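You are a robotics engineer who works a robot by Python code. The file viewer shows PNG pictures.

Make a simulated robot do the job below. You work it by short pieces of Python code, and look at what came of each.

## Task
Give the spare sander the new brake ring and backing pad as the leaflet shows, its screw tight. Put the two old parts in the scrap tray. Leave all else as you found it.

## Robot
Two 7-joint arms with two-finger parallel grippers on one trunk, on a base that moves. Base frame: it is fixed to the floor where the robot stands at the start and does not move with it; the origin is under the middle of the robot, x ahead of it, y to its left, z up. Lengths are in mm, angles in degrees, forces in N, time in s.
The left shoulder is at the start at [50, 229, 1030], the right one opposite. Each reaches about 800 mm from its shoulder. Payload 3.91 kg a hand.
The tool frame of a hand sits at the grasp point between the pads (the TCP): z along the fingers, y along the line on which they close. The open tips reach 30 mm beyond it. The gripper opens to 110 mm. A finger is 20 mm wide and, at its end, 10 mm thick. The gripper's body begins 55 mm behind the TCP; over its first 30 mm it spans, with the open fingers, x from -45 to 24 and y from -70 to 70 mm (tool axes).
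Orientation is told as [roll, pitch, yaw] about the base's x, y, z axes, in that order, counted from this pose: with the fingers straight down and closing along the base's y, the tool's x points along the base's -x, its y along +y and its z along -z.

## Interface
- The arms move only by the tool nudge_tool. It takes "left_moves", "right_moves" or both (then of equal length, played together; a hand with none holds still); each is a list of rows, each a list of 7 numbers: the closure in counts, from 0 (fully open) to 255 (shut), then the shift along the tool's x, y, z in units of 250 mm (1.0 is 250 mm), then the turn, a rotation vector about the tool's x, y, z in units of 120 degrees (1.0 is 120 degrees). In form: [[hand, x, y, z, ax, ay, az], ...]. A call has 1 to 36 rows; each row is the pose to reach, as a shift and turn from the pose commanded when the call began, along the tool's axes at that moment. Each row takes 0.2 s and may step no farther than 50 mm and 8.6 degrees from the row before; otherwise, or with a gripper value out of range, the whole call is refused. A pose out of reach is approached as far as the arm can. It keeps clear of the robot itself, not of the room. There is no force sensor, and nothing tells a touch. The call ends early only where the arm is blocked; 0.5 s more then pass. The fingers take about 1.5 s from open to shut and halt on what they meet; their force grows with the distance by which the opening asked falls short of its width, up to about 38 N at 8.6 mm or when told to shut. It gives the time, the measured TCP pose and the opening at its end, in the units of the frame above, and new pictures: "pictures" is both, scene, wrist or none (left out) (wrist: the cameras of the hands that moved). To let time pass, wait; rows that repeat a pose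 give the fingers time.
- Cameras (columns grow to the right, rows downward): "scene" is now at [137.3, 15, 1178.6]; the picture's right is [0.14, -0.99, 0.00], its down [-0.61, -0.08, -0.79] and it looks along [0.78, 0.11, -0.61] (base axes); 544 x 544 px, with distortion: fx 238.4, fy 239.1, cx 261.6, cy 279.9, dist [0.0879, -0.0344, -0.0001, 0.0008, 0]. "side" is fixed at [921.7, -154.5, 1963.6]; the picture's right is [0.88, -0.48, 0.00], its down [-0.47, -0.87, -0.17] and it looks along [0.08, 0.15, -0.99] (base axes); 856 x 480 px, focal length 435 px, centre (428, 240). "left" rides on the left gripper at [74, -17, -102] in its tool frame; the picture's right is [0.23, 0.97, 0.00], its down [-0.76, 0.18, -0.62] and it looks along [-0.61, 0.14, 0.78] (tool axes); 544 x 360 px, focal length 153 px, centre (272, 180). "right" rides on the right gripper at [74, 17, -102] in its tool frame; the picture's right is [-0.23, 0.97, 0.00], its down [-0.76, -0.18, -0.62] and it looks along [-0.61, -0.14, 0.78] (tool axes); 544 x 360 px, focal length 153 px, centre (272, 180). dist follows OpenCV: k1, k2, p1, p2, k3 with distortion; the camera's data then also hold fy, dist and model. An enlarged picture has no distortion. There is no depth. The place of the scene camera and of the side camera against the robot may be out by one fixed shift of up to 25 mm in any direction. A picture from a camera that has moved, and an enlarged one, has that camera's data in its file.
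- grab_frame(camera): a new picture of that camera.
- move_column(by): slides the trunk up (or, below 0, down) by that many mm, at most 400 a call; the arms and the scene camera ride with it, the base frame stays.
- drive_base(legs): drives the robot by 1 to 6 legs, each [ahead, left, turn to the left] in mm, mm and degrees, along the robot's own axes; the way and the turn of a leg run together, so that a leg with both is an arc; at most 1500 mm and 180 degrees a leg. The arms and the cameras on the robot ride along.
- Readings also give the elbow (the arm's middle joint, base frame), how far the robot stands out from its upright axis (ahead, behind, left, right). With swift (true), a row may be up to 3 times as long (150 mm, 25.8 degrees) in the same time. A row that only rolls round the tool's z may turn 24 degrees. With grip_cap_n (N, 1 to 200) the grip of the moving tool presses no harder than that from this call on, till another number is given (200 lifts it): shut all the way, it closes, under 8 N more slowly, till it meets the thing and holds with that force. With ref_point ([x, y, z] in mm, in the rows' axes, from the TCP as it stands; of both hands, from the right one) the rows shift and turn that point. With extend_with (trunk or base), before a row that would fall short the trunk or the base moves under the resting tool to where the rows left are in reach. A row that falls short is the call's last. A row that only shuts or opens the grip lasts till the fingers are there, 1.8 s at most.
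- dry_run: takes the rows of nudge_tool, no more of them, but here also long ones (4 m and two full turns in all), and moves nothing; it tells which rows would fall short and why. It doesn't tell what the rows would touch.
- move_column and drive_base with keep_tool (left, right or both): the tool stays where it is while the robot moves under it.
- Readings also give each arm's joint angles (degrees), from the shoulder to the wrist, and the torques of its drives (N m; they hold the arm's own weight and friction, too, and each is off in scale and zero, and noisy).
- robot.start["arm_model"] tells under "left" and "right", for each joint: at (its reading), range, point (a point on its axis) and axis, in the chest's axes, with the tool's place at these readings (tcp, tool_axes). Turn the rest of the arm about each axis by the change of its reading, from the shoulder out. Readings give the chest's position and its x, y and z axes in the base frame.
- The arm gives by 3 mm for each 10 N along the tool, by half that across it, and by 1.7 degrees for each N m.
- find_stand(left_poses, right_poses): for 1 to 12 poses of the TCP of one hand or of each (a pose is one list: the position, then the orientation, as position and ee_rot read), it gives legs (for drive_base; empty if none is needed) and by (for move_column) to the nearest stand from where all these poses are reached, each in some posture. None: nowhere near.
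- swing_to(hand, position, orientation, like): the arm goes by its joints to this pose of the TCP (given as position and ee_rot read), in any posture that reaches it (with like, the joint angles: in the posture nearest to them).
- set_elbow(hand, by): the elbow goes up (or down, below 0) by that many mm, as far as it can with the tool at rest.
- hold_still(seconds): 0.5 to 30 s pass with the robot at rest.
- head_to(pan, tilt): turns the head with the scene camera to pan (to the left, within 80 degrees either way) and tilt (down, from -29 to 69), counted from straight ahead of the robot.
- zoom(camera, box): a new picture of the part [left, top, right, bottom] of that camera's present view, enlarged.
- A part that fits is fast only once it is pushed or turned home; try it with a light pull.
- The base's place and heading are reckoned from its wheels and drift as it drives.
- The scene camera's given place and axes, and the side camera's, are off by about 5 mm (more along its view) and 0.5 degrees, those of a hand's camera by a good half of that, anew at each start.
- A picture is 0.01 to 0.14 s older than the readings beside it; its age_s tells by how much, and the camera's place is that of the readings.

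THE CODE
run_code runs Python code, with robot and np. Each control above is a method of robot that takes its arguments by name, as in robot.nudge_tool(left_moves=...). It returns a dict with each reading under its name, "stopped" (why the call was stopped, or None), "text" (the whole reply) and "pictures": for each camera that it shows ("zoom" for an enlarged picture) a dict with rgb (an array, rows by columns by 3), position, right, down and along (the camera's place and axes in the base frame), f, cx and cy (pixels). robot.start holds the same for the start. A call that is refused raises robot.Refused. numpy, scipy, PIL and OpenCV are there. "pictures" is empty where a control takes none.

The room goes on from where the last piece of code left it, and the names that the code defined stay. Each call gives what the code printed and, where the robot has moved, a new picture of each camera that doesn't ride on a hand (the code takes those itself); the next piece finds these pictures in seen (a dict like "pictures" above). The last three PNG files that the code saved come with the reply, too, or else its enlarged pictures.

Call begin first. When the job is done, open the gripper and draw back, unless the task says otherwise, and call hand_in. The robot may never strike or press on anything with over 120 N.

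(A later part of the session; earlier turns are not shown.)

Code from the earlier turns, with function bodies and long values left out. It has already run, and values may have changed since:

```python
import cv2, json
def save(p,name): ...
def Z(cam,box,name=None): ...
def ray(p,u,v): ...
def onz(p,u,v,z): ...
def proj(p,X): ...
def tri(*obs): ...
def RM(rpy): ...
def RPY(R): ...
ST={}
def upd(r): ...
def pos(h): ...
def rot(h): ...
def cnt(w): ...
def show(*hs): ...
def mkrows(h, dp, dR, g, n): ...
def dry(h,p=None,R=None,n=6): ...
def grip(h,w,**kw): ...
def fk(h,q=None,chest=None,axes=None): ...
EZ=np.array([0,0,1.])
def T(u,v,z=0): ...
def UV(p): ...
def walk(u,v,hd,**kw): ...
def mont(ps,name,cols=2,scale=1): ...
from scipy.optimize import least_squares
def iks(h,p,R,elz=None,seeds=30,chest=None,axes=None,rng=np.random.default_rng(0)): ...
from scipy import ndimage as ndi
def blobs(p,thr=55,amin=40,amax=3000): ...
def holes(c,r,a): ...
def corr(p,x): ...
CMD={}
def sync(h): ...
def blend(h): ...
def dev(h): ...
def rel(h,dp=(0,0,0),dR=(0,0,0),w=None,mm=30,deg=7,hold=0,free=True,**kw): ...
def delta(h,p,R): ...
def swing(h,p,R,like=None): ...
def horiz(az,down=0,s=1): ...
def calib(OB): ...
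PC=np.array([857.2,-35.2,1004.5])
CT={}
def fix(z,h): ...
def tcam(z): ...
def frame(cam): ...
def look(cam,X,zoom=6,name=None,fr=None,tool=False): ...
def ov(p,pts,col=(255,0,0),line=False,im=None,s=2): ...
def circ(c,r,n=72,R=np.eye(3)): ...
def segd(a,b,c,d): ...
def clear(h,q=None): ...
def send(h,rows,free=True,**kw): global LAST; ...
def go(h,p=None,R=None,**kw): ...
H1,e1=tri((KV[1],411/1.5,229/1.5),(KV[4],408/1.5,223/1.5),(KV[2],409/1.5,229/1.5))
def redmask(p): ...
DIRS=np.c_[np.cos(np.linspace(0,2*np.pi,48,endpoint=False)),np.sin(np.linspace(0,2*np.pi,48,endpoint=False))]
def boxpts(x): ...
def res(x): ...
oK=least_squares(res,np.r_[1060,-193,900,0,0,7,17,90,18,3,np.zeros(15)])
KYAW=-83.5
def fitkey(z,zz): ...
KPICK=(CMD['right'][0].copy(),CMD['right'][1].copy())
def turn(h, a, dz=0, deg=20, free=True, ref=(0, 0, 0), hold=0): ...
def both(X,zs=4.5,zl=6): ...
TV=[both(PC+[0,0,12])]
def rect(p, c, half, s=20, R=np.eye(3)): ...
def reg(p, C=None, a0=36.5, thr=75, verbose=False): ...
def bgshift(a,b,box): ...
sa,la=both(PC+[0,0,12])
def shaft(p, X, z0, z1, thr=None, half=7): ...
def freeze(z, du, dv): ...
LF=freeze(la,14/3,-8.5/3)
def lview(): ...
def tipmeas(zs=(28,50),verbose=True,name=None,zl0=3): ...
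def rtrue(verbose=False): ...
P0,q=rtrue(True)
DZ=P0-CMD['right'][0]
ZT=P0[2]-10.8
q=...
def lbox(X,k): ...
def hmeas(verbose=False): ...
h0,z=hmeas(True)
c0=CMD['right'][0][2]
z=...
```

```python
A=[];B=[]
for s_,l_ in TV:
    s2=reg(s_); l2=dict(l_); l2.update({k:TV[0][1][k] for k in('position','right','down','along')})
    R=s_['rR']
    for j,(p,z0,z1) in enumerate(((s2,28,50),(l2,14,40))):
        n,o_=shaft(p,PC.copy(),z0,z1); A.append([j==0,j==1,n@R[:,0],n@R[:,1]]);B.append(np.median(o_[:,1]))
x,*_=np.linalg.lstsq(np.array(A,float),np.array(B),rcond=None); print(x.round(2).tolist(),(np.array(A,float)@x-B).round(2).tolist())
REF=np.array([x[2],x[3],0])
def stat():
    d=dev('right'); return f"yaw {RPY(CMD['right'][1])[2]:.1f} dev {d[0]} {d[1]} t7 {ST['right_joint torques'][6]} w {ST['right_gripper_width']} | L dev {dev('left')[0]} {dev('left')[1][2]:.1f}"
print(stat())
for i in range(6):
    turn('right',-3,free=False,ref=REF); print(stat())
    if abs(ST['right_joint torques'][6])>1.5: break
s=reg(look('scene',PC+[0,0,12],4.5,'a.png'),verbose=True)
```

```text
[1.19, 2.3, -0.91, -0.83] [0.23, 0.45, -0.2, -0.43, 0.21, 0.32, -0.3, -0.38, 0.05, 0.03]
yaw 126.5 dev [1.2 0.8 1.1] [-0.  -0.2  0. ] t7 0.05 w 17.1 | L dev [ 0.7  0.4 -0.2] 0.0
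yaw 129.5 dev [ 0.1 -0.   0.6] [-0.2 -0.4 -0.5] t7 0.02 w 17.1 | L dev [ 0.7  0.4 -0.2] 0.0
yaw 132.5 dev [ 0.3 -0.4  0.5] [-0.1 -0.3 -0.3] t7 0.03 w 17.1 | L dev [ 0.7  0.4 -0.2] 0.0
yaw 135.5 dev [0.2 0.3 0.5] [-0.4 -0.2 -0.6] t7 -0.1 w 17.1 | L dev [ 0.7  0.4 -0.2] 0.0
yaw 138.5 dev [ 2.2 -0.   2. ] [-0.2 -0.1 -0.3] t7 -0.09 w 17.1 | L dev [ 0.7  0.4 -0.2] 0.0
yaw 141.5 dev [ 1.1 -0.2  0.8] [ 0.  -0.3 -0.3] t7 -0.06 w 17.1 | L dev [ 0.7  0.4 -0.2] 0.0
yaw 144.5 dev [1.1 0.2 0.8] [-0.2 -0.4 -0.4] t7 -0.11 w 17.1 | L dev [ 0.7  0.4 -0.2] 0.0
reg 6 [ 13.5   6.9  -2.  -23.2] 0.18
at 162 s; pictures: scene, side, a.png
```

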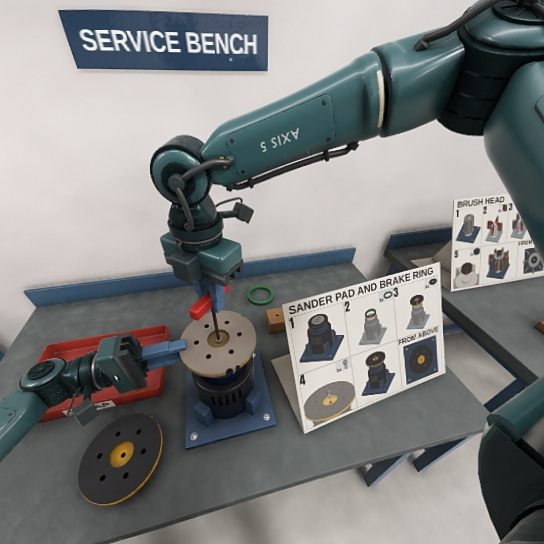

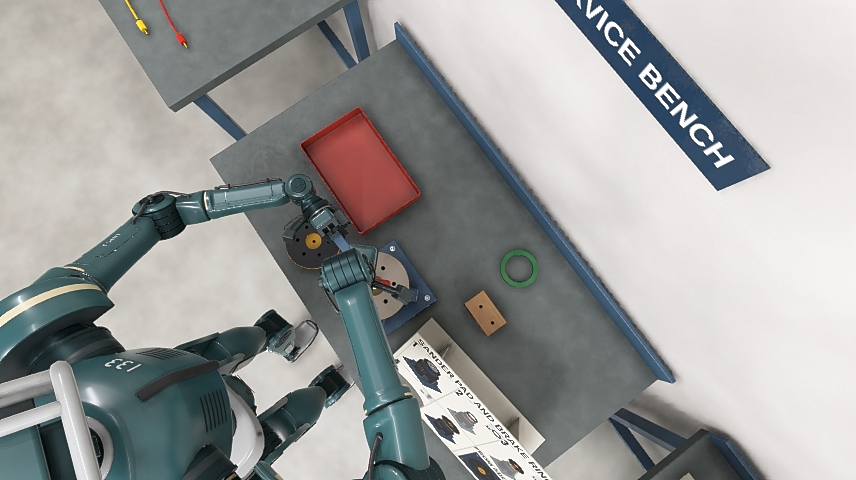

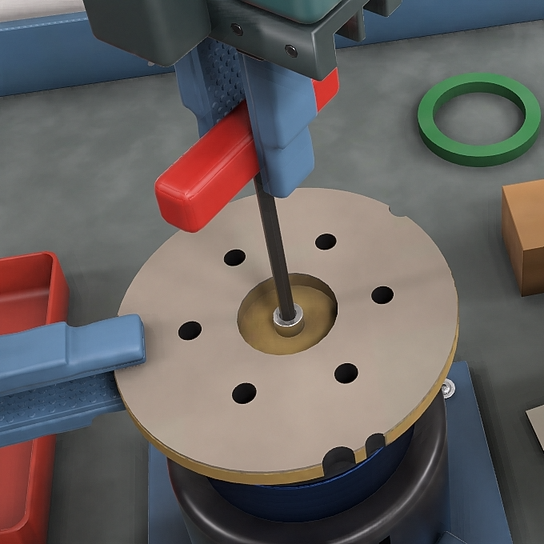

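```python
for a in (5,5,8,8,16,30,30,60,60,60):
    turn('right',-a,dz=-a/360*1.25,free=False,ref=REF,deg=12); print(stat(),'h',round(hmeas()[0],2),ST['right_joint angles'][6])
    if abs(ST['right_joint torques'][6])>1.2: break
s=reg(look('scene',PC+[0,0,12],6,'a.png'),verbose=True); save(lview(),'b.png')
```

```text
yaw 149.5 dev [1.1 0.1 0.8] [-0.2 -0.2 -0.3] t7 -0.1 w 17.1 | L dev [ 0.7  0.4 -0.2] 0.0 h 111.61 114.1
yaw 154.5 dev [-1.6  1.9  0.8] [-0.3 -0.4 -0.2] t7 -0.11 w 17.1 | L dev [ 0.7  0.4 -0.2] 0.0 h 111.6 109.5
yaw 162.5 dev [ 1.   1.6 -0. ] [-0.2 -0.1 -0.1] t7 -0.01 w 17.1 | L dev [ 0.7  0.4 -0.2] 0.0 h 111.16 101.6
yaw 170.5 dev [0.1 0.8 0.7] [-0.3 -0.3  0. ] t7 0.06 w 17.1 | L dev [ 0.8  0.3 -0.2] 0.0 h 111.54 94.2
yaw -173.5 dev [0.7 0.8 1.3] [-0.2 -0.1  0.1] t7 -0.03 w 17.1 | L dev [ 0.8  0.1 -0.4] 0.0 h 111.42 78.5
yaw -143.5 dev [0.1 0.3 1.3] [-0.1 -0.3  0.2] t7 -0.01 w 17.1 | L dev [ 0.7  0.1 -0.4] 0.0 h 111.62 49.6
yaw -113.5 dev [-0.5  0.4  0.3] [-0.2 -0.4  0. ] t7 -0.03 w 17.1 | L dev [ 0.7  0.1 -0.3] 0.0 h 112.18 20.5
yaw -53.5 dev [ 0.2 -0.8  0.8] [-0.6 -0.5 -0.1] t7 0.03 w 17.1 | L dev [ 0.8  0.1 -0.4] 0.0 h 112.35 -37.8
yaw 6.5 dev [ 1.1 -0.9  1.4] [-0.3 -0.4  0. ] t7 -0.04 w 17.1 | L dev [ 0.7  0.1 -0.4] 0.0 h 112.55 -97.1
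yaw 66.5 dev [ 0.6 -0.3  0.9] [-0.2 -0.6  0. ] t7 -0.03 w 17.1 | L dev [ 0.8  0.1 -0.4] -0.1 h 113.07 -156.5
reg 6 [ 13.7   7.2  -2.2 -23.3] 0.17
at 172 s; pictures: scene, side, a.png, b.png
```

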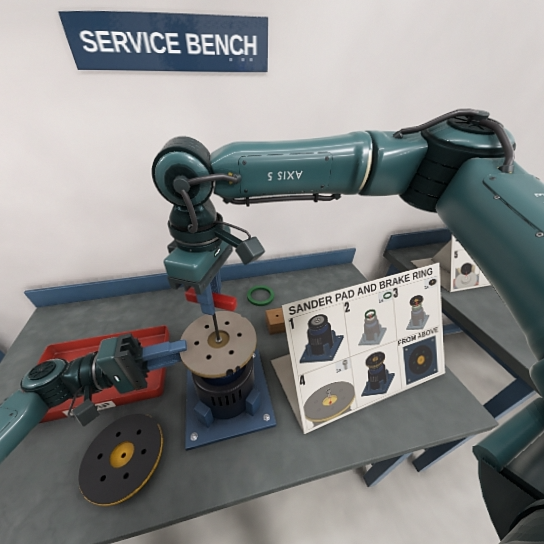

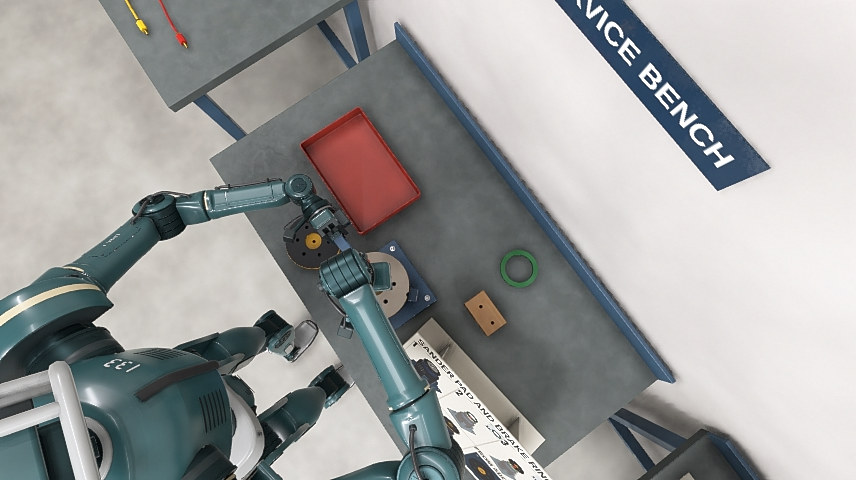

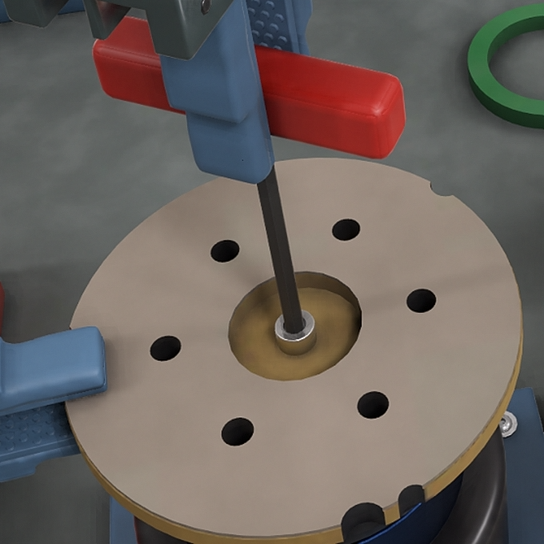

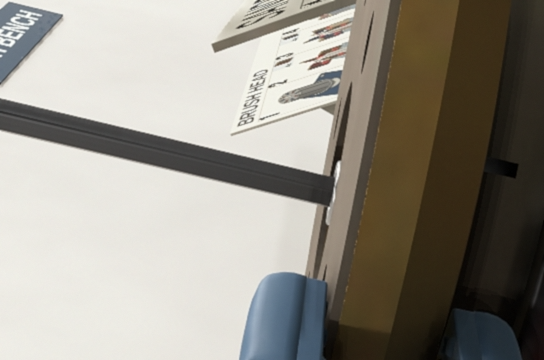

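```python
def rect_side(p,X,half=12,z0=-4,z1=24,s=12):
    d=X-p['position']; d[2]=0; d/=np.linalg.norm(d); n=np.array([-d[1],d[0],0])
    ss=np.arange(half,-half,-1/s); zs=np.arange(z1,z0,-1/s)
    P=X+ss[None,:,None]*n+zs[:,None,None]*EZ
    uv=proj(p,P.reshape(-1,3)).reshape(len(zs),len(ss),2).astype(np.float32)
    im=cv2.remap(np.asarray(p['rgb']).astype(np.uint8),uv[...,0],uv[...,1],cv2.INTER_CUBIC)
    for z in range(int(np.ceil(z0)),int(z1)):
        y=int(round((z1-z)*s)); cv2.line(im,(0,y),(14 if z%5==0 else 6,y),(255,0,0),1)
        if z%5==0: cv2.putText(im,str(z),(16,y+4),0,0.4,(255,0,0))
    cv2.line(im,(int(half*s),0),(int(half*s),12),(255,0,0),1)
    return im
LOG=[]
def reseat(back,hexp,push=1.2,lift=10):
    # lift out, wind back, centre, seat; hexp = handle height expected when seated
    rel('right',[0,0,lift],mm=5,free=False)
    turn('right',back,free=False,ref=REF,deg=22)
    for i in range(3):
        xy,tz,s,l=tipmeas(zl0=max(3,hexp-111.3+2),zs=(32,52))
        if np.linalg.norm(xy)<0.25: break
        if np.linalg.norm(xy)>4: raise RuntimeError('tip far off')
        rel('right',[-xy[0],-xy[1],0],free=False)
    LOG.append(rect_side(l,PC.copy()))
    h,_=hmeas(); rel('right',[0,0,-(h-hexp)+2],mm=2.5,free=False); h1,_=hmeas()
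    if h1-hexp>3.3:
        print('not in yet',h1-hexp)
        for a in(-5,10,-5): turn('right',a,free=False,ref=REF)
        h1,_=hmeas()
        if h1-hexp>3.3: raise RuntimeError('key not seated')
    rel('right',[0,0,-2-push],mm=2,free=False); h2,_=hmeas(); print('seat',round(h,2),round(h1,2),round(h2,2),'exp',round(hexp,2)); return h2
h=reseat(303,112.7)
turn('right',-303,dz=-1.1,free=False,ref=REF,deg=15); h,_=hmeas(); print(stat(),h)
LOG.append(rect_side(lview(),PC.copy())); mont(LOG,'a.png',cols=4)
```

```text
tip xy [-0.26, -0.1] z 4.400000000000006 lean L -0.11 n 40 100 pad ang 36.7
tip xy [-0.5, -0.24] z 4.900000000000006 lean L -0.1 n 40 99 pad ang 36.7
tip xy [-0.35, -0.04] z 3.9000000000000057 lean L -0.12 n 40 101 pad ang 36.7
seat 120.2 114.95 112.44 exp 112.7
yaw 66.5 dev [-0.7 -0.2 -0.2] [ 0.  -0.  -0.1] t7 0.0 w 17.1 | L dev [ 0.7  0.2 -0.5] -0.1 114.08816408440308
at 183 s; pictures: scene, side, a.png
```

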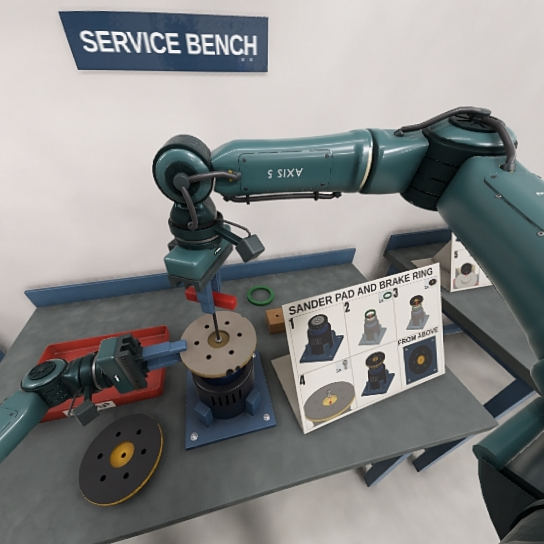

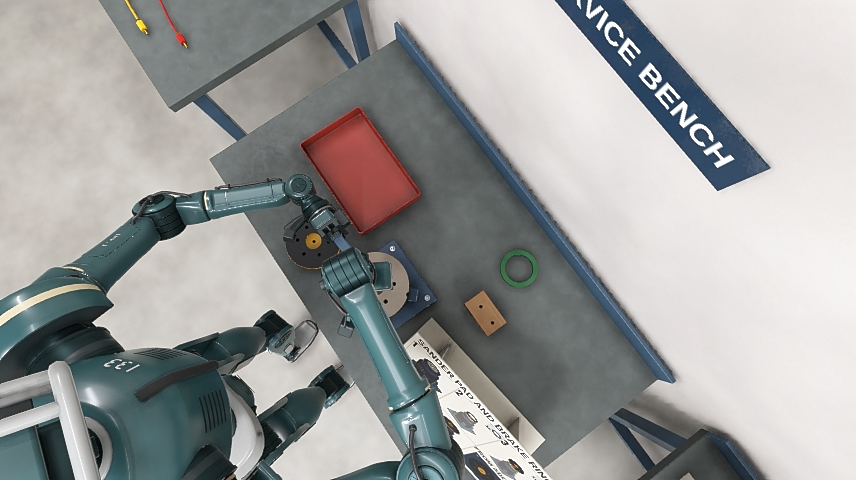

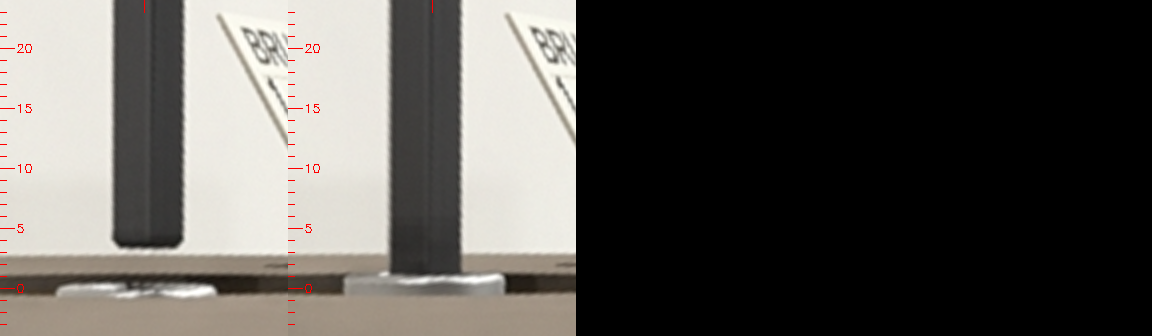

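```python
d=PC-LF['position']; d[2]=0; d/=np.linalg.norm(d); nL=np.array([-d[1],d[0],0]); LF['position']=LF['position']-0.6*nL
def headtop(l,z0=-1,z1=22):
    # height of the screw head's top beside the key, from the side view
    d=PC-l['position']; d[2]=0; d/=np.linalg.norm(d); n=np.array([-d[1],d[0],0])
    zs=np.arange(z1,z0,-0.1); out=[]
    for s in(-5.2,-4.6,4.6,5.2):
        uv=proj(l,PC+s*n+zs[:,None]*EZ).astype(np.float32)
        g=cv2.remap(np.asarray(l['rgb']).astype(np.float32),uv[None,:,0],uv[None,:,1],cv2.INTER_LINEAR)[0]
        out.append(g)
    return zs,np.array(out)
LOG=[]; hs=113.6
for k in range(3):
    h=reseat(303,hs,lift=11)
    turn('right',-303,dz=-1.05,free=False,ref=REF,deg=15); h1,_=hmeas(); print(stat(),round(h1,2)); hs=h+1.05
    LOG.append(rect_side(lview(),PC.copy()))
mont(LOG,'a.png',cols=6)
```

```text
tip xy [-0.88, 0.47] z 7.799999999999997 lean L -0.1 n 40 93 pad ang 36.8
tip xy [0.08, 0.55] z 7.799999999999997 lean L -0.09 n 40 93 pad ang 36.7
tip xy [0.15, 0.41] z 7.799999999999997 lean L -0.07 n 40 93 pad ang 36.7
not in yet 3.4874424478321657
seat 123.65 116.68 113.34 exp 113.6
yaw 66.5 dev [ 1.   0.7 -0. ] [0.  0.2 0. ] t7 0.03 w 17.1 | L dev [ 0.7  0.2 -0.5] -0.1 115.05
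tip xy [0.13, -0.54] z 8.091786979424015 lean L 0.11 n 40 92 pad ang 36.7
tip xy [0.51, -0.47] z 9.091786979424015 lean L -0.05 n 40 90 pad ang 36.7
tip xy [-0.56, -0.05] z 8.591786979424015 lean L -0.06 n 40 91 pad ang 36.8
not in yet 4.123531545859322
seat 125.81 117.03 114.43 exp 114.39
yaw 66.5 dev [-1.2  1.   1.7] [-0.5 -0.1  0.1] t7 0.02 w 17.1 | L dev [ 0.6  0.2 -0.5] -0.1 116.64
tip xy [1.32, 0.9] z 8.681355396675457 lean L -0.12 n 40 91 pad ang 36.7
tip xy [-0.97, -0.86] z 8.681355396675457 lean L -0.18 n 40 91 pad ang 36.8
tip xy [0.28, -0.18] z 8.181355396675457 lean L -0.09 n 40 92 pad ang 36.8
seat 124.68 118.55 116.09 exp 115.48
yaw 66.5 dev [0.8 0.3 0.5] [-0.1  0.   0. ] t7 0.08 w 17.1 | L dev [ 0.7  0.2 -0.5] -0.2 117.43
at 223 s; pictures: scene, side, a.png
```

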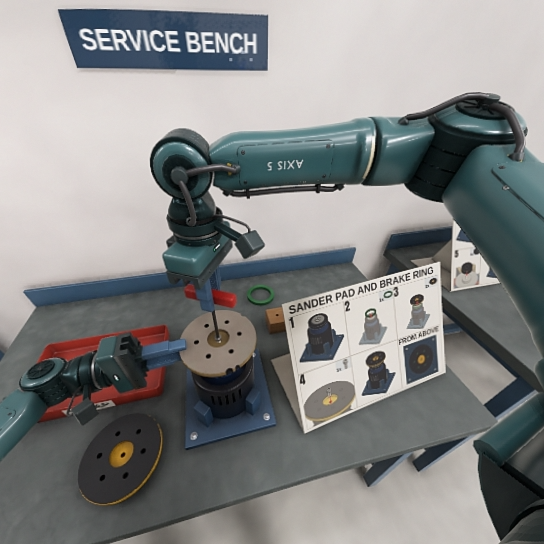

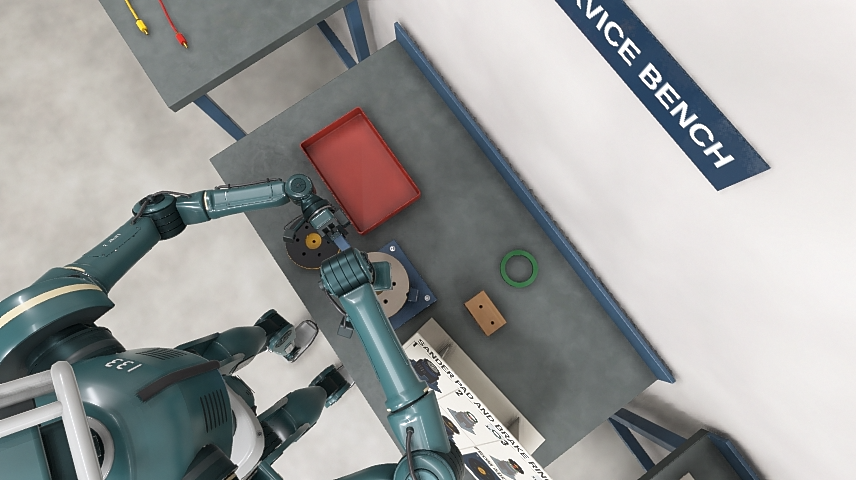

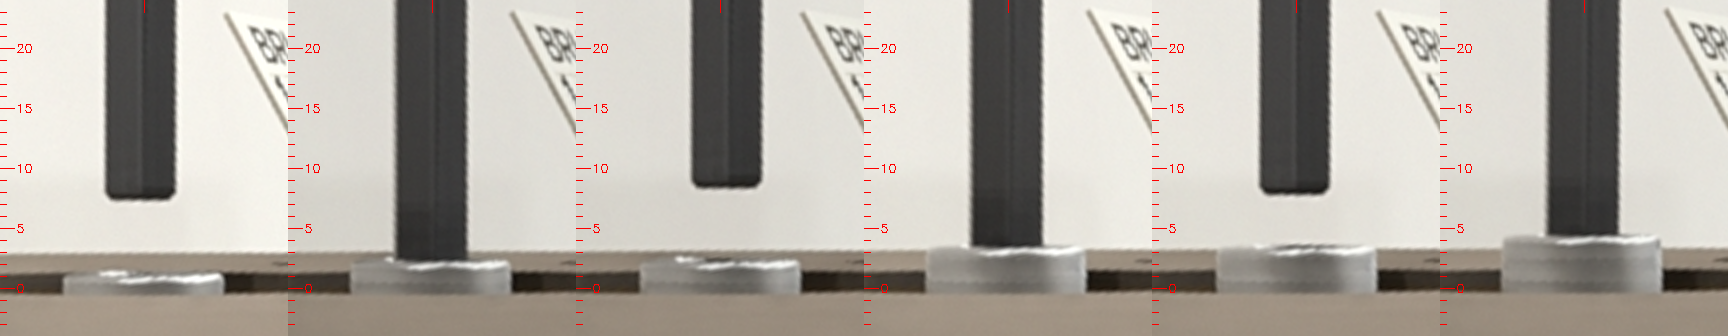

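```python
def reseat(back,hexp,push=1.2,lift=10):
    if lift: rel('right',[0,0,lift],mm=5,free=False)
    if back: turn('right',back,free=False,ref=REF,deg=22)
    for i in range(3):
        xy,tz,s,l=tipmeas(zl0=max(3,hexp-111.3+1.5),zs=(32,52),verbose=False)
        if np.linalg.norm(xy)<0.5: break
        if np.linalg.norm(xy)>4: raise RuntimeError('tip far off')
        rel('right',[-xy[0]*0.9,-xy[1]*0.9,0],free=False)
    LOG.append(rect_side(l,PC.copy()))
    h,_=hmeas(); rel('right',[0,0,-(h-hexp)+1],mm=2.5,free=False); h1,_=hmeas()
    if h1-hexp>2.6:
        print('not in yet',h1-hexp)
        for a in(-5,10,-5): turn('right',a,free=False,ref=REF)
        h1,_=hmeas()
        if h1-hexp>3.0: raise RuntimeError('key not seated')
    rel('right',[0,0,-1-push],mm=2,free=False); h2,_=hmeas(); print('xy',xy.round(2),'seat',round(h,2),round(h1,2),round(h2,2),'exp',round(hexp,2)); return h2
LOG=[]; hs=116.8
for k in range(2):
    h=reseat(303,hs,lift=11)
    turn('right',-303,dz=-1.05,free=False,ref=REF,deg=15); h1,_=hmeas(); print(stat(),round(h1,2)); hs+=1.05
    LOG.append(rect_side(lview(),PC.copy()))
mont(LOG,'a.png',cols=6); s=look('scene',PC,6,'b.png')
```

```text
xy [-0.   0.3] seat 127.35 117.85 116.46 exp 116.8
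yaw 66.5 dev [ 1.7 -0.6  0.6] [ 0.3 -0.  -0.1] t7 0.0 w 17.1 | L dev [ 0.7  0.2 -0.6] 0.0 116.7
xy [-0.2 -0.1] seat 127.21 119.23 117.61 exp 117.85
yaw 66.5 dev [1.  0.1 0.3] [ 0.2 -0.2  0. ] t7 -0.03 w 17.1 | L dev [ 0.7  0.3 -0.6] 0.0 117.92
at 246 s; pictures: scene, side, a.png, b.png
```

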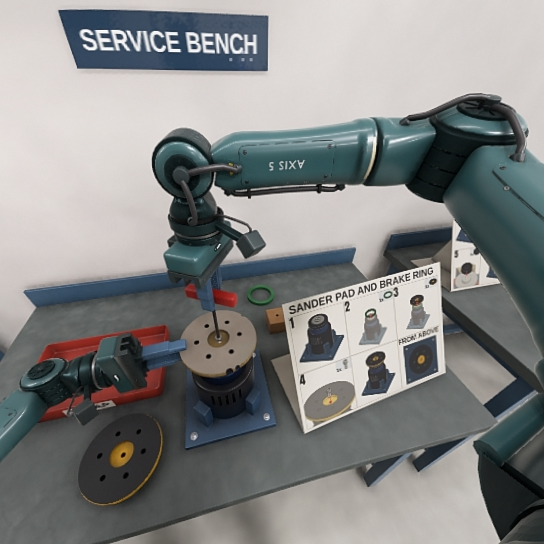

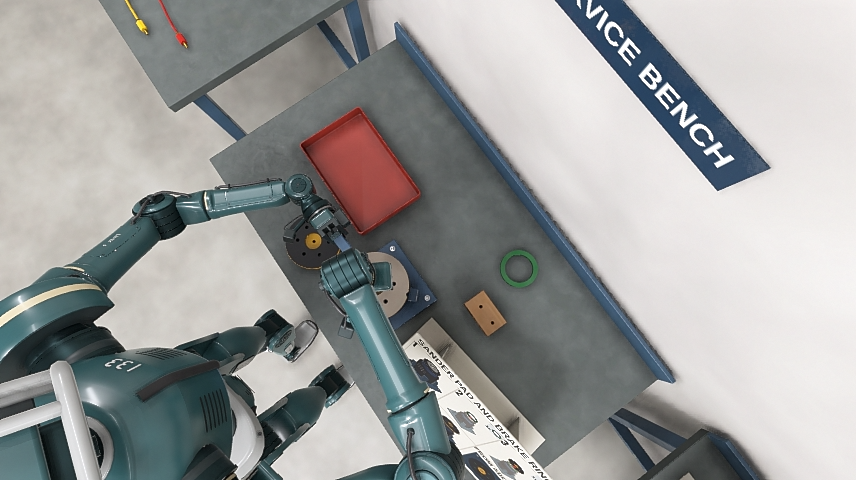

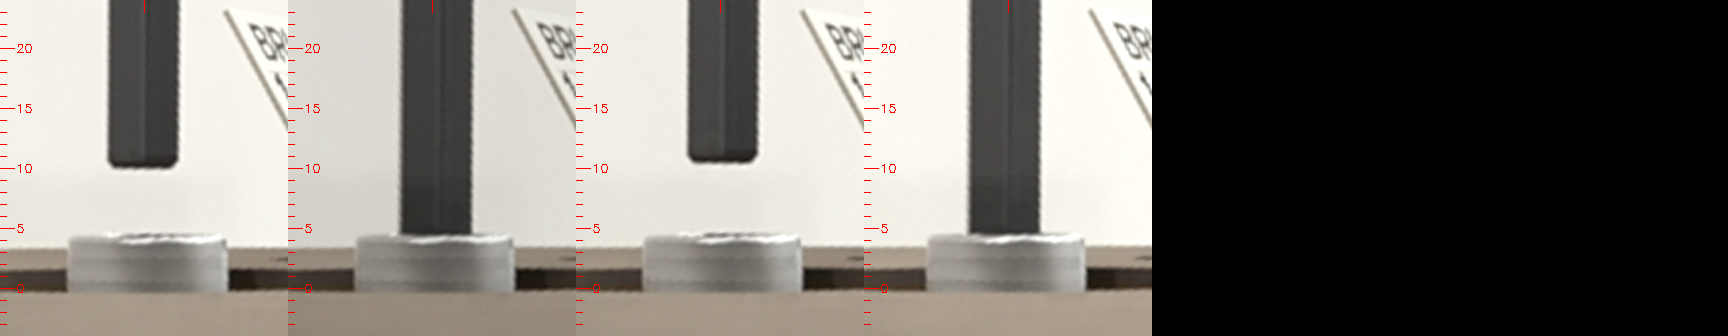

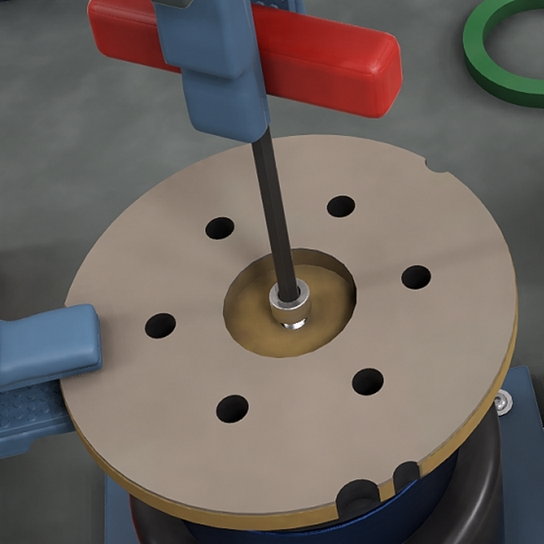

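```python
rel('right',[0,0,14],mm=4,free=False); l=lview(); a=rect_side(l,PC.copy())
rel('right',[0,0,65]); 
go('right',None,[0,0,-20],deg=20); go('right',None,[0,0,KYAW],deg=20)
go('right',[1057,-195,1215],KPICK[1]); go('right',KPICK[0]+[0,0,90],KPICK[1]); print(clear('right'))
go('right',KPICK[0]+[0,0,55],KPICK[1],mm=10); show('right'); print(KPICK[0],dev('right'),clear('right'))
s=look('scene',H1+[0,0,10],6); z=look('right',H1,4)
mont([s,z,a],'a.png',cols=3)
```

```text
[262, 190, 154]
right [1055.9 -193.8  969.4] [ -0.1  -0.1 -83.5] w 17.1 q [  93.9   34.7 -120.3   61.6  -72.8   67.5  -55.3] el [ 832.5 -361.9 1268.9]
[1056.1 -193.2  913.3] (array([-0.2, -0.5,  1. ]), array([-0.1,  0. , -0. ])) [245, 162, 152]
at 257 s; pictures: scene, side, a.png
```

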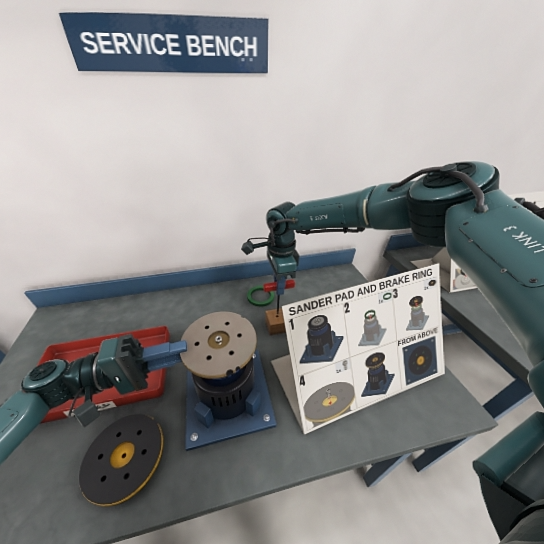

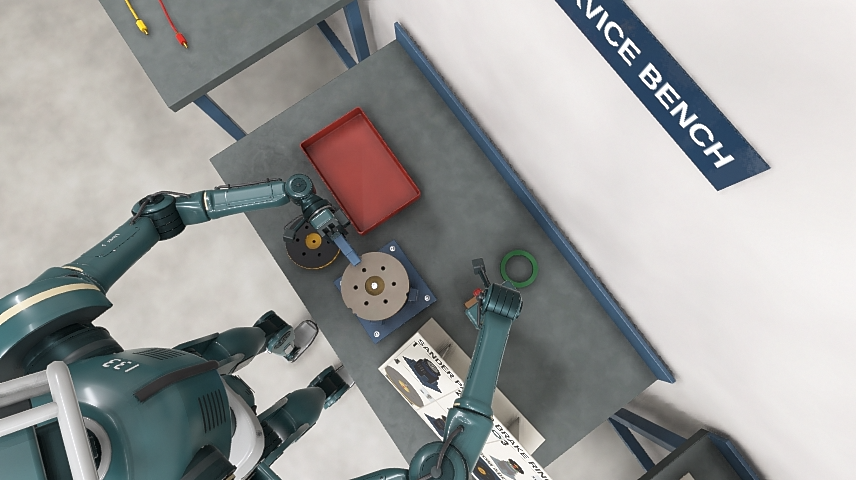

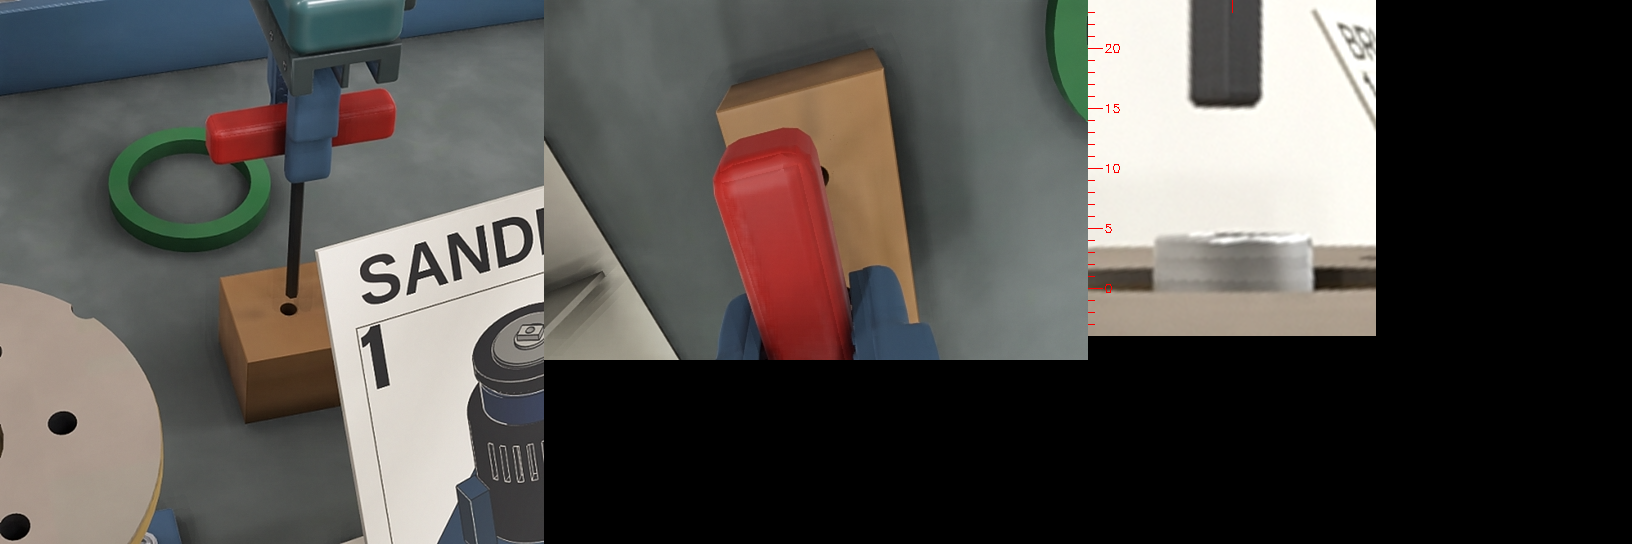

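```python
rel('right',[0.3,0.7,0],free=False)
for d in (10,4,6,15,12,6):
    rel('right',[0,0,-d],mm=4,free=False); dv=dev('right'); print(CMD['right'][0],dv,ST['right_joint torques'][:4])
    if dv[0][2]>2.8: raise RuntimeError('held back')
s=look('scene',H1+[0,0,30],6)
rel('right',[0,0,CMD['right'][0][2]*0+KPICK[0][2]-CMD['right'][0][2]+0.3],free=False); print(dev('right'))
grip('right',40); rel('right',[0,0,70],mm=15); s2=look('scene',H1+[0,0,30],6)
mont([s,s2],'a.png')
```

```text
[1056.4 -192.6  958.4] (array([0.2, 1.2, 1. ]), array([-0.1,  0. ,  0.1])) [15.22, 0.12, 5.02, -1.68]
[1056.4 -192.6  954.4] (array([-2. , -0.3,  0.3]), array([-0.1,  0. ,  0.1])) [15.02, -0.81, 5.31, -1.83]
[1056.4 -192.6  948.4] (array([-1.1, -0.9, -0.8]), array([-0.1,  0.1,  0.1])) [15.8, -0.5, 5.23, -1.48]
[1056.4 -192.6  933.4] (array([-0.4,  0.3,  0.9]), array([-0.1,  0. ,  0.1])) [15.4, -0.55, 5.1, -1.63]
[1056.4 -192.6  921.4] (array([ 0.6, -0.1,  0.4]), array([-0.1,  0. , -0. ])) [15.51, -0.38, 4.9, -1.56]
[1056.4 -192.6  915.4] (array([ 0.5, -0.6,  1.1]), array([-0.1,  0. ,  0.1])) [15.8, 0.04, 4.91, -1.59]
(array([-0.2, -0.2,  0.7]), array([-0.1,  0. ,  0.1]))
at 265 s; pictures: scene, side, a.png
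```

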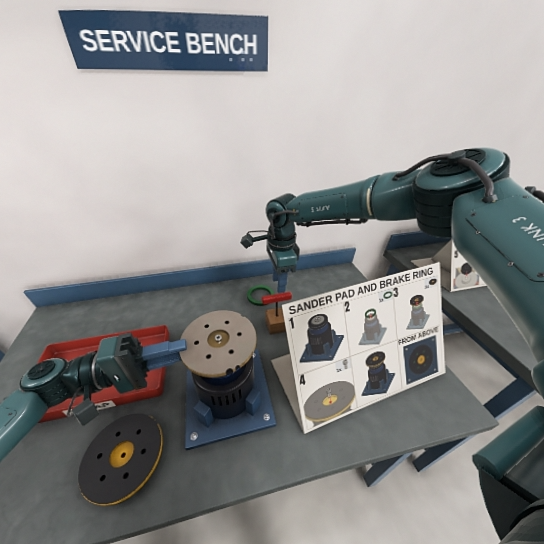

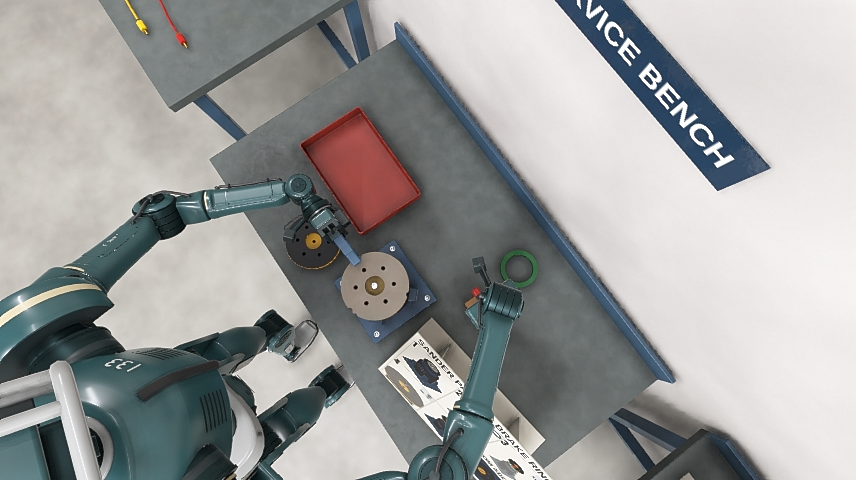

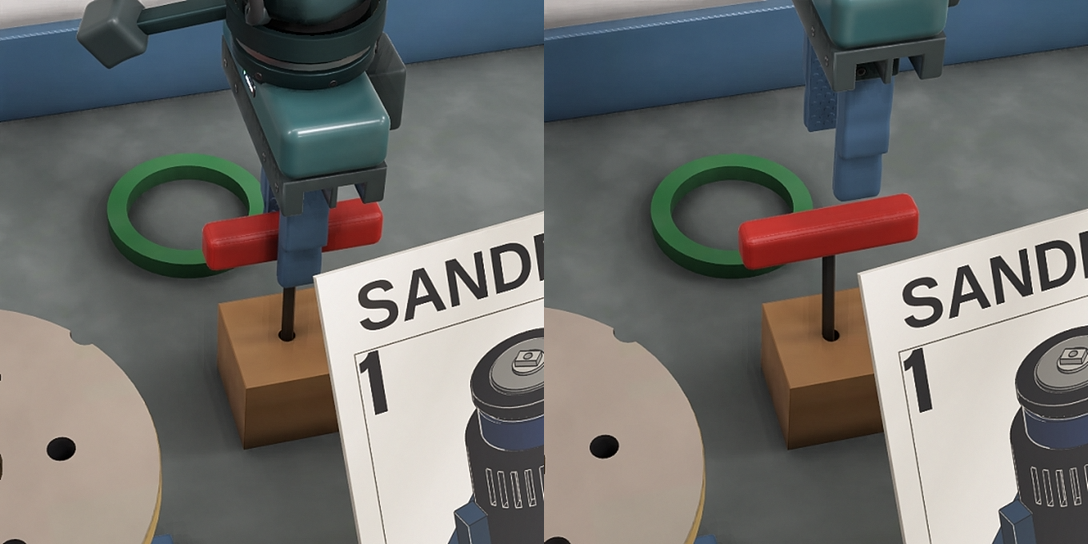

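```python
RG=np.array([1206,-157,795.]); rg1=look('right',RG,4)
go('right',[1057,-193,1120]); rg2=look('right',RG,5)
go('right',[PC[0],PC[1],1120],[0,0,-59],w=18.5); 
go('right',[PC[0],PC[1],1075],[0,0,-59]); P,q=rtrue(True); print(P,CMD['right'][0])
go('right',[PC[0],PC[1],1043],[0,0,-59],mm=8); print(ST['right_gripper_width'],dev('right'))
l=lview(); a=rect_side(l,PC.copy(),half=28,z1=36); z=look('right',[0,0,32],5,tool=True); s=look('scene',PC,6)
im=ov(tcam(z),[[0,0,30],[0,0,43-4.3-3.6]],s=1)
mont([a,im,s,rg1,rg2],'a.png',cols=3)
```

```text
reg 4 [  0.2   0.2   0.4 -23.4] 0.11
[ 857.2  -34.9 1075.5] [ 857.1  -35.1 1075.1]
18.2 (array([0.4, 0.3, 0. ]), array([-0.1,  0. , -0.2]))
at 271 s; pictures: scene, side
```

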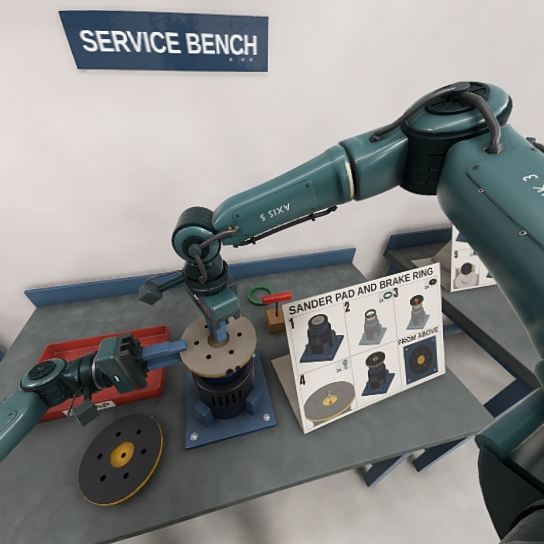

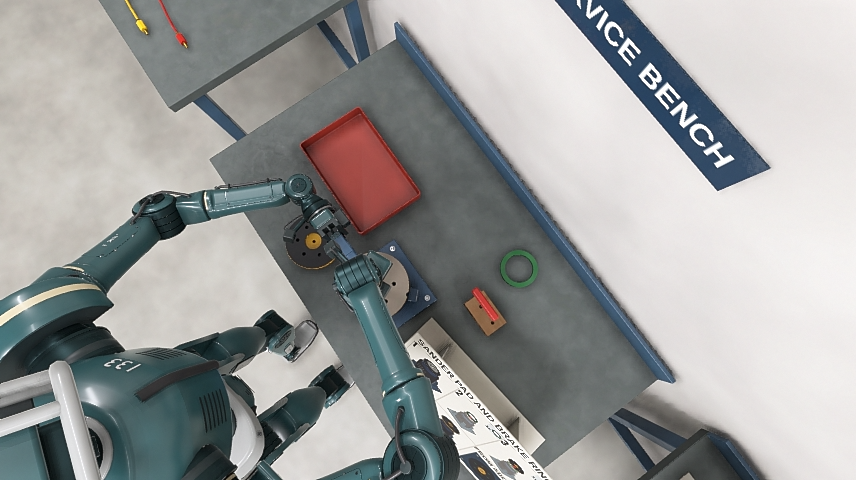

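View /workdir/runs/start0/a.png

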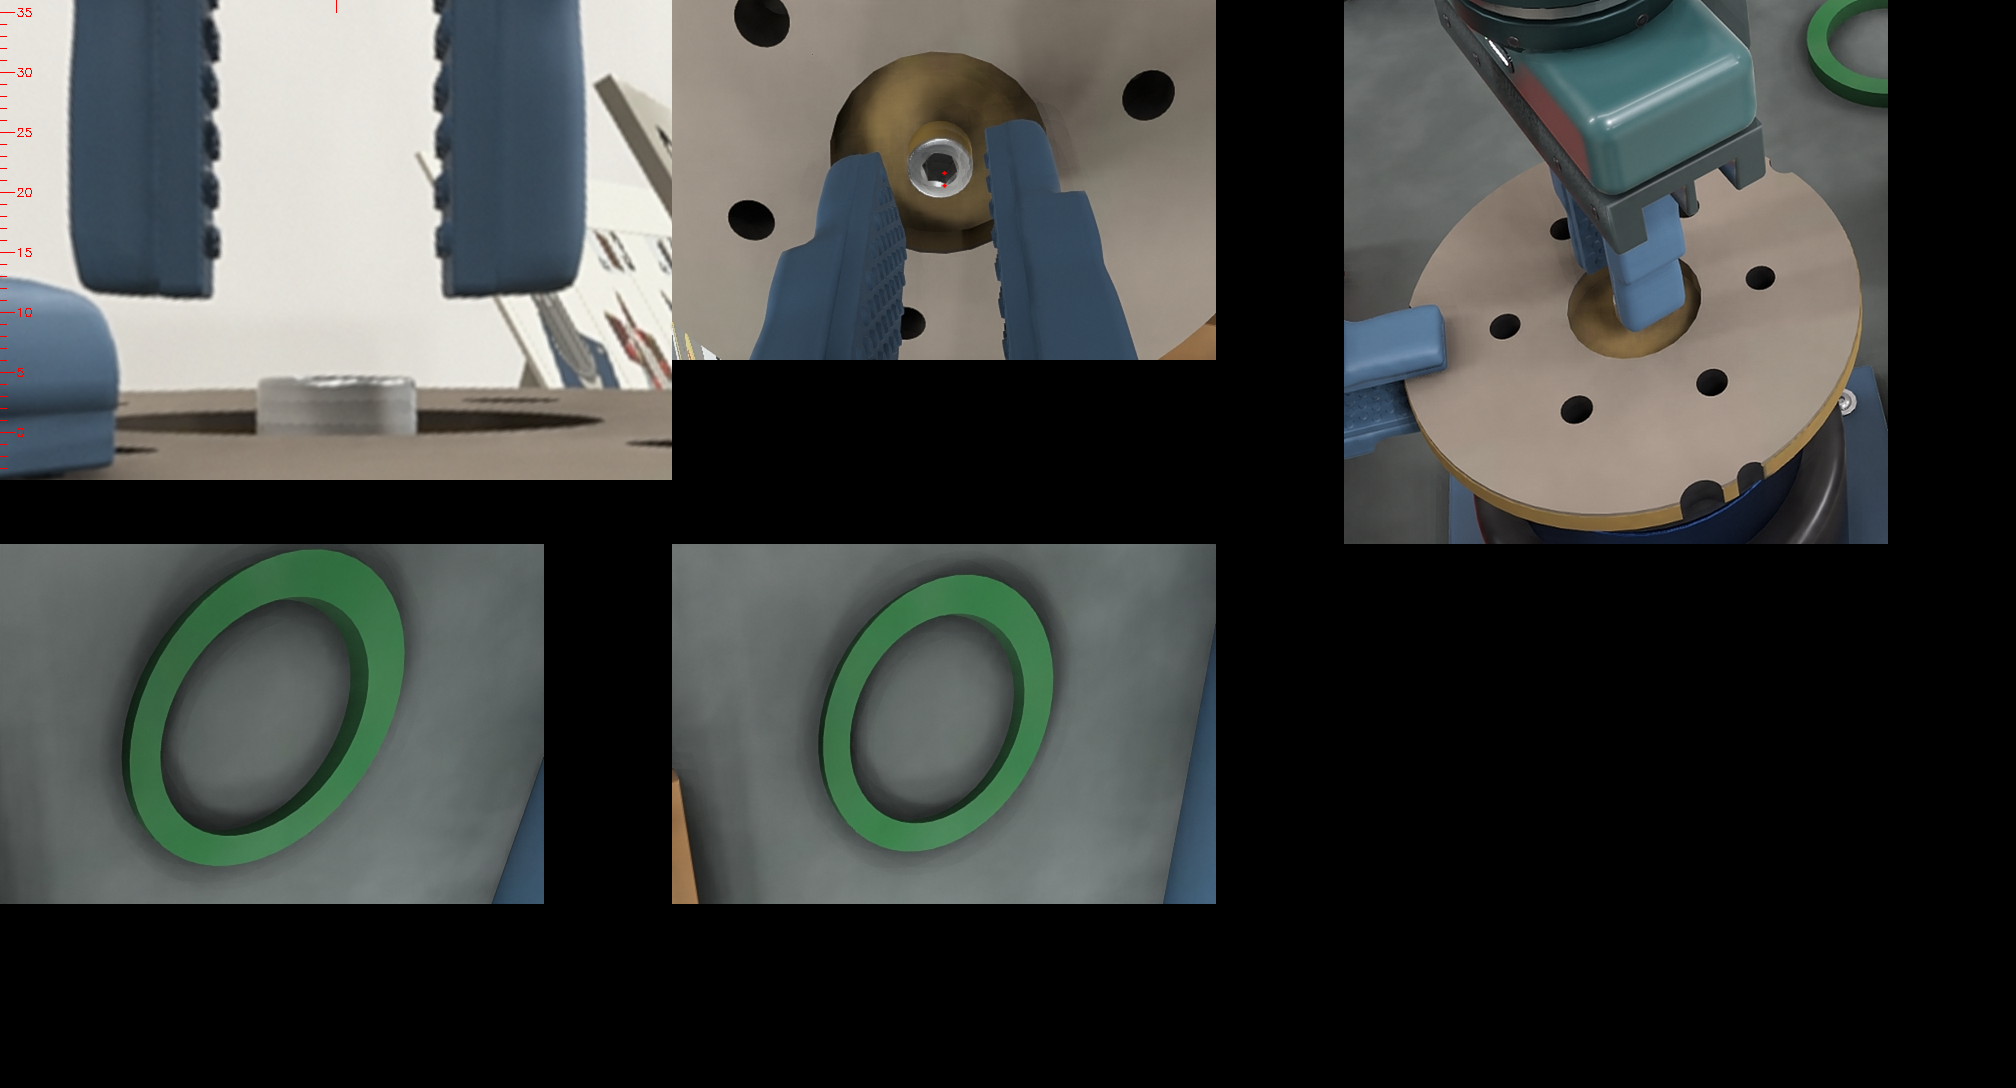

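```python
print(grip('right',15.8)); rel('right',-0.7*nL+[0,0,-5],mm=3,free=False)
A=[rect_side(lview(),PC.copy(),half=24,z1=30,s=10)]
rel('right',[0,0,-8.3],mm=2,free=False); print(dev('right')); A.append(rect_side(lview(),PC.copy(),half=24,z1=30,s=10))
z=look('right',[0,0,28],6,tool=True)
mont(A+[z],'a.png',cols=3)
```

```text
16.1
(array([0.1, 2.6, 2.5]), array([ 0.3, -0.2, -0.3]))
at 274 s; pictures: scene, side, a.png
```

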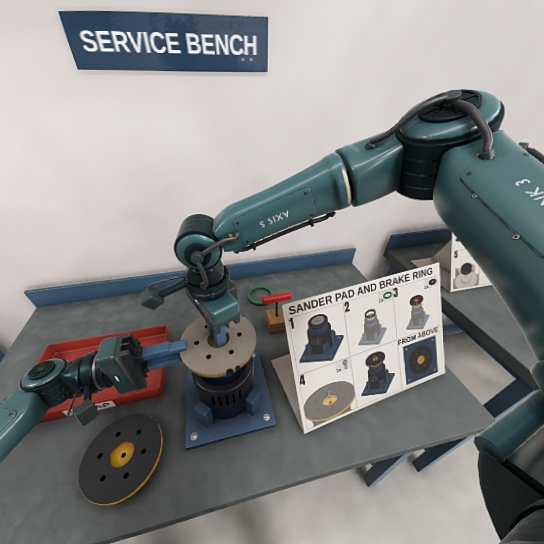

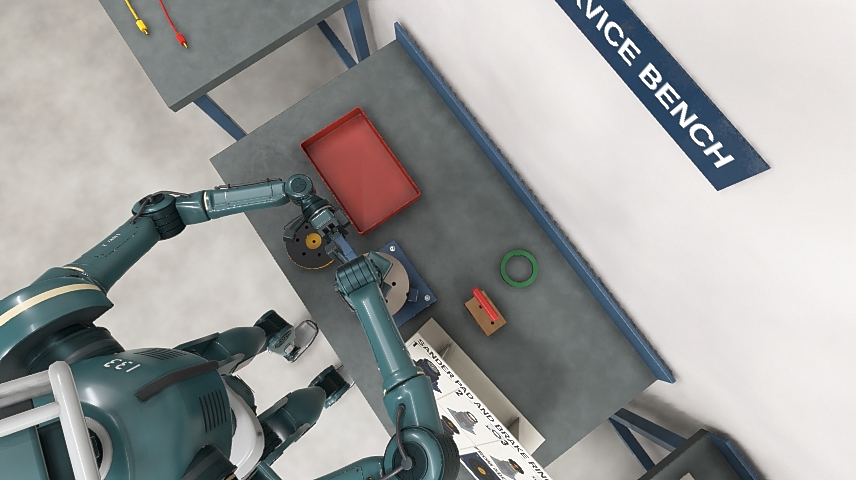

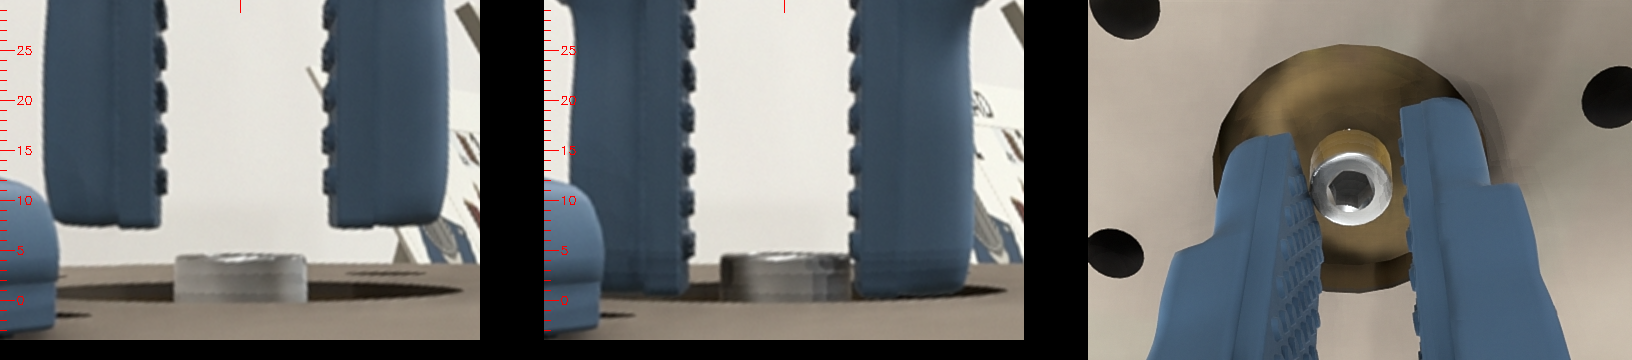

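```python
def fingers(l,z0=9,z1=16):
    im=rect_side(l,PC.copy(),half=24,z0=-4,z1=30,s=10).astype(int); b=(im[...,2]-im[...,0]>12)
    rows=b[int((30-z1)*10):int((30-z0)*10)]; out=[]
    for r_ in rows:
        L=np.where(r_[60:240])[0]; R=np.where(r_[240:])[0]
        if len(L) and len(R): out.append((L[-1]+60,R[0]+240))
    o=np.median(out,0); c=(240-(o[0]+o[1]+1)/2)/10
    col=b[:,int(o[1])+15:int(o[1])+50].mean(1)>0.5; tip=30-(np.where(col)[0][-1]+1)/10
    return round(c,2),round((o[1]-o[0])/10,1),tip
rel('right',[0,0,2.5],free=False); c,w,t=fingers(lview()); print(c,w,t)
for i in range(3):
    if abs(c)<0.35: break
    rel('right',-c*nL,free=False); c,w,t=fingers(lview()); print(c,w,t)
for d in (2,2):
    rel('right',[0,0,-d],mm=1,free=False); l=lview(); print(fingers(l),dev('right'),hs)
z=look('right',[0,0,28],6,tool=True)
mont([rect_side(l,PC.copy(),half=24,z1=36,s=10),z],'a.png',cols=2,scale=1.5)
```

```text
1.27 16.8 0.6000000000000014
-0.78 17.4 0.3000000000000007
-0.65 17.1 0.1999999999999993
0.3 16.9 0.5
(np.float64(0.5), np.float64(16.9), np.float64(0.1999999999999993)) (array([-0.7,  1.3, -0.9]), array([ 0.2,  0. , -0.3])) 118.89999999999999
(np.float64(0.65), np.float64(16.6), np.float64(0.1999999999999993)) (array([-0.2,  1.1,  0.9]), array([ 0.2,  0. , -0.3])) 118.89999999999999
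at 277 s; pictures: scene, side, a.png
```

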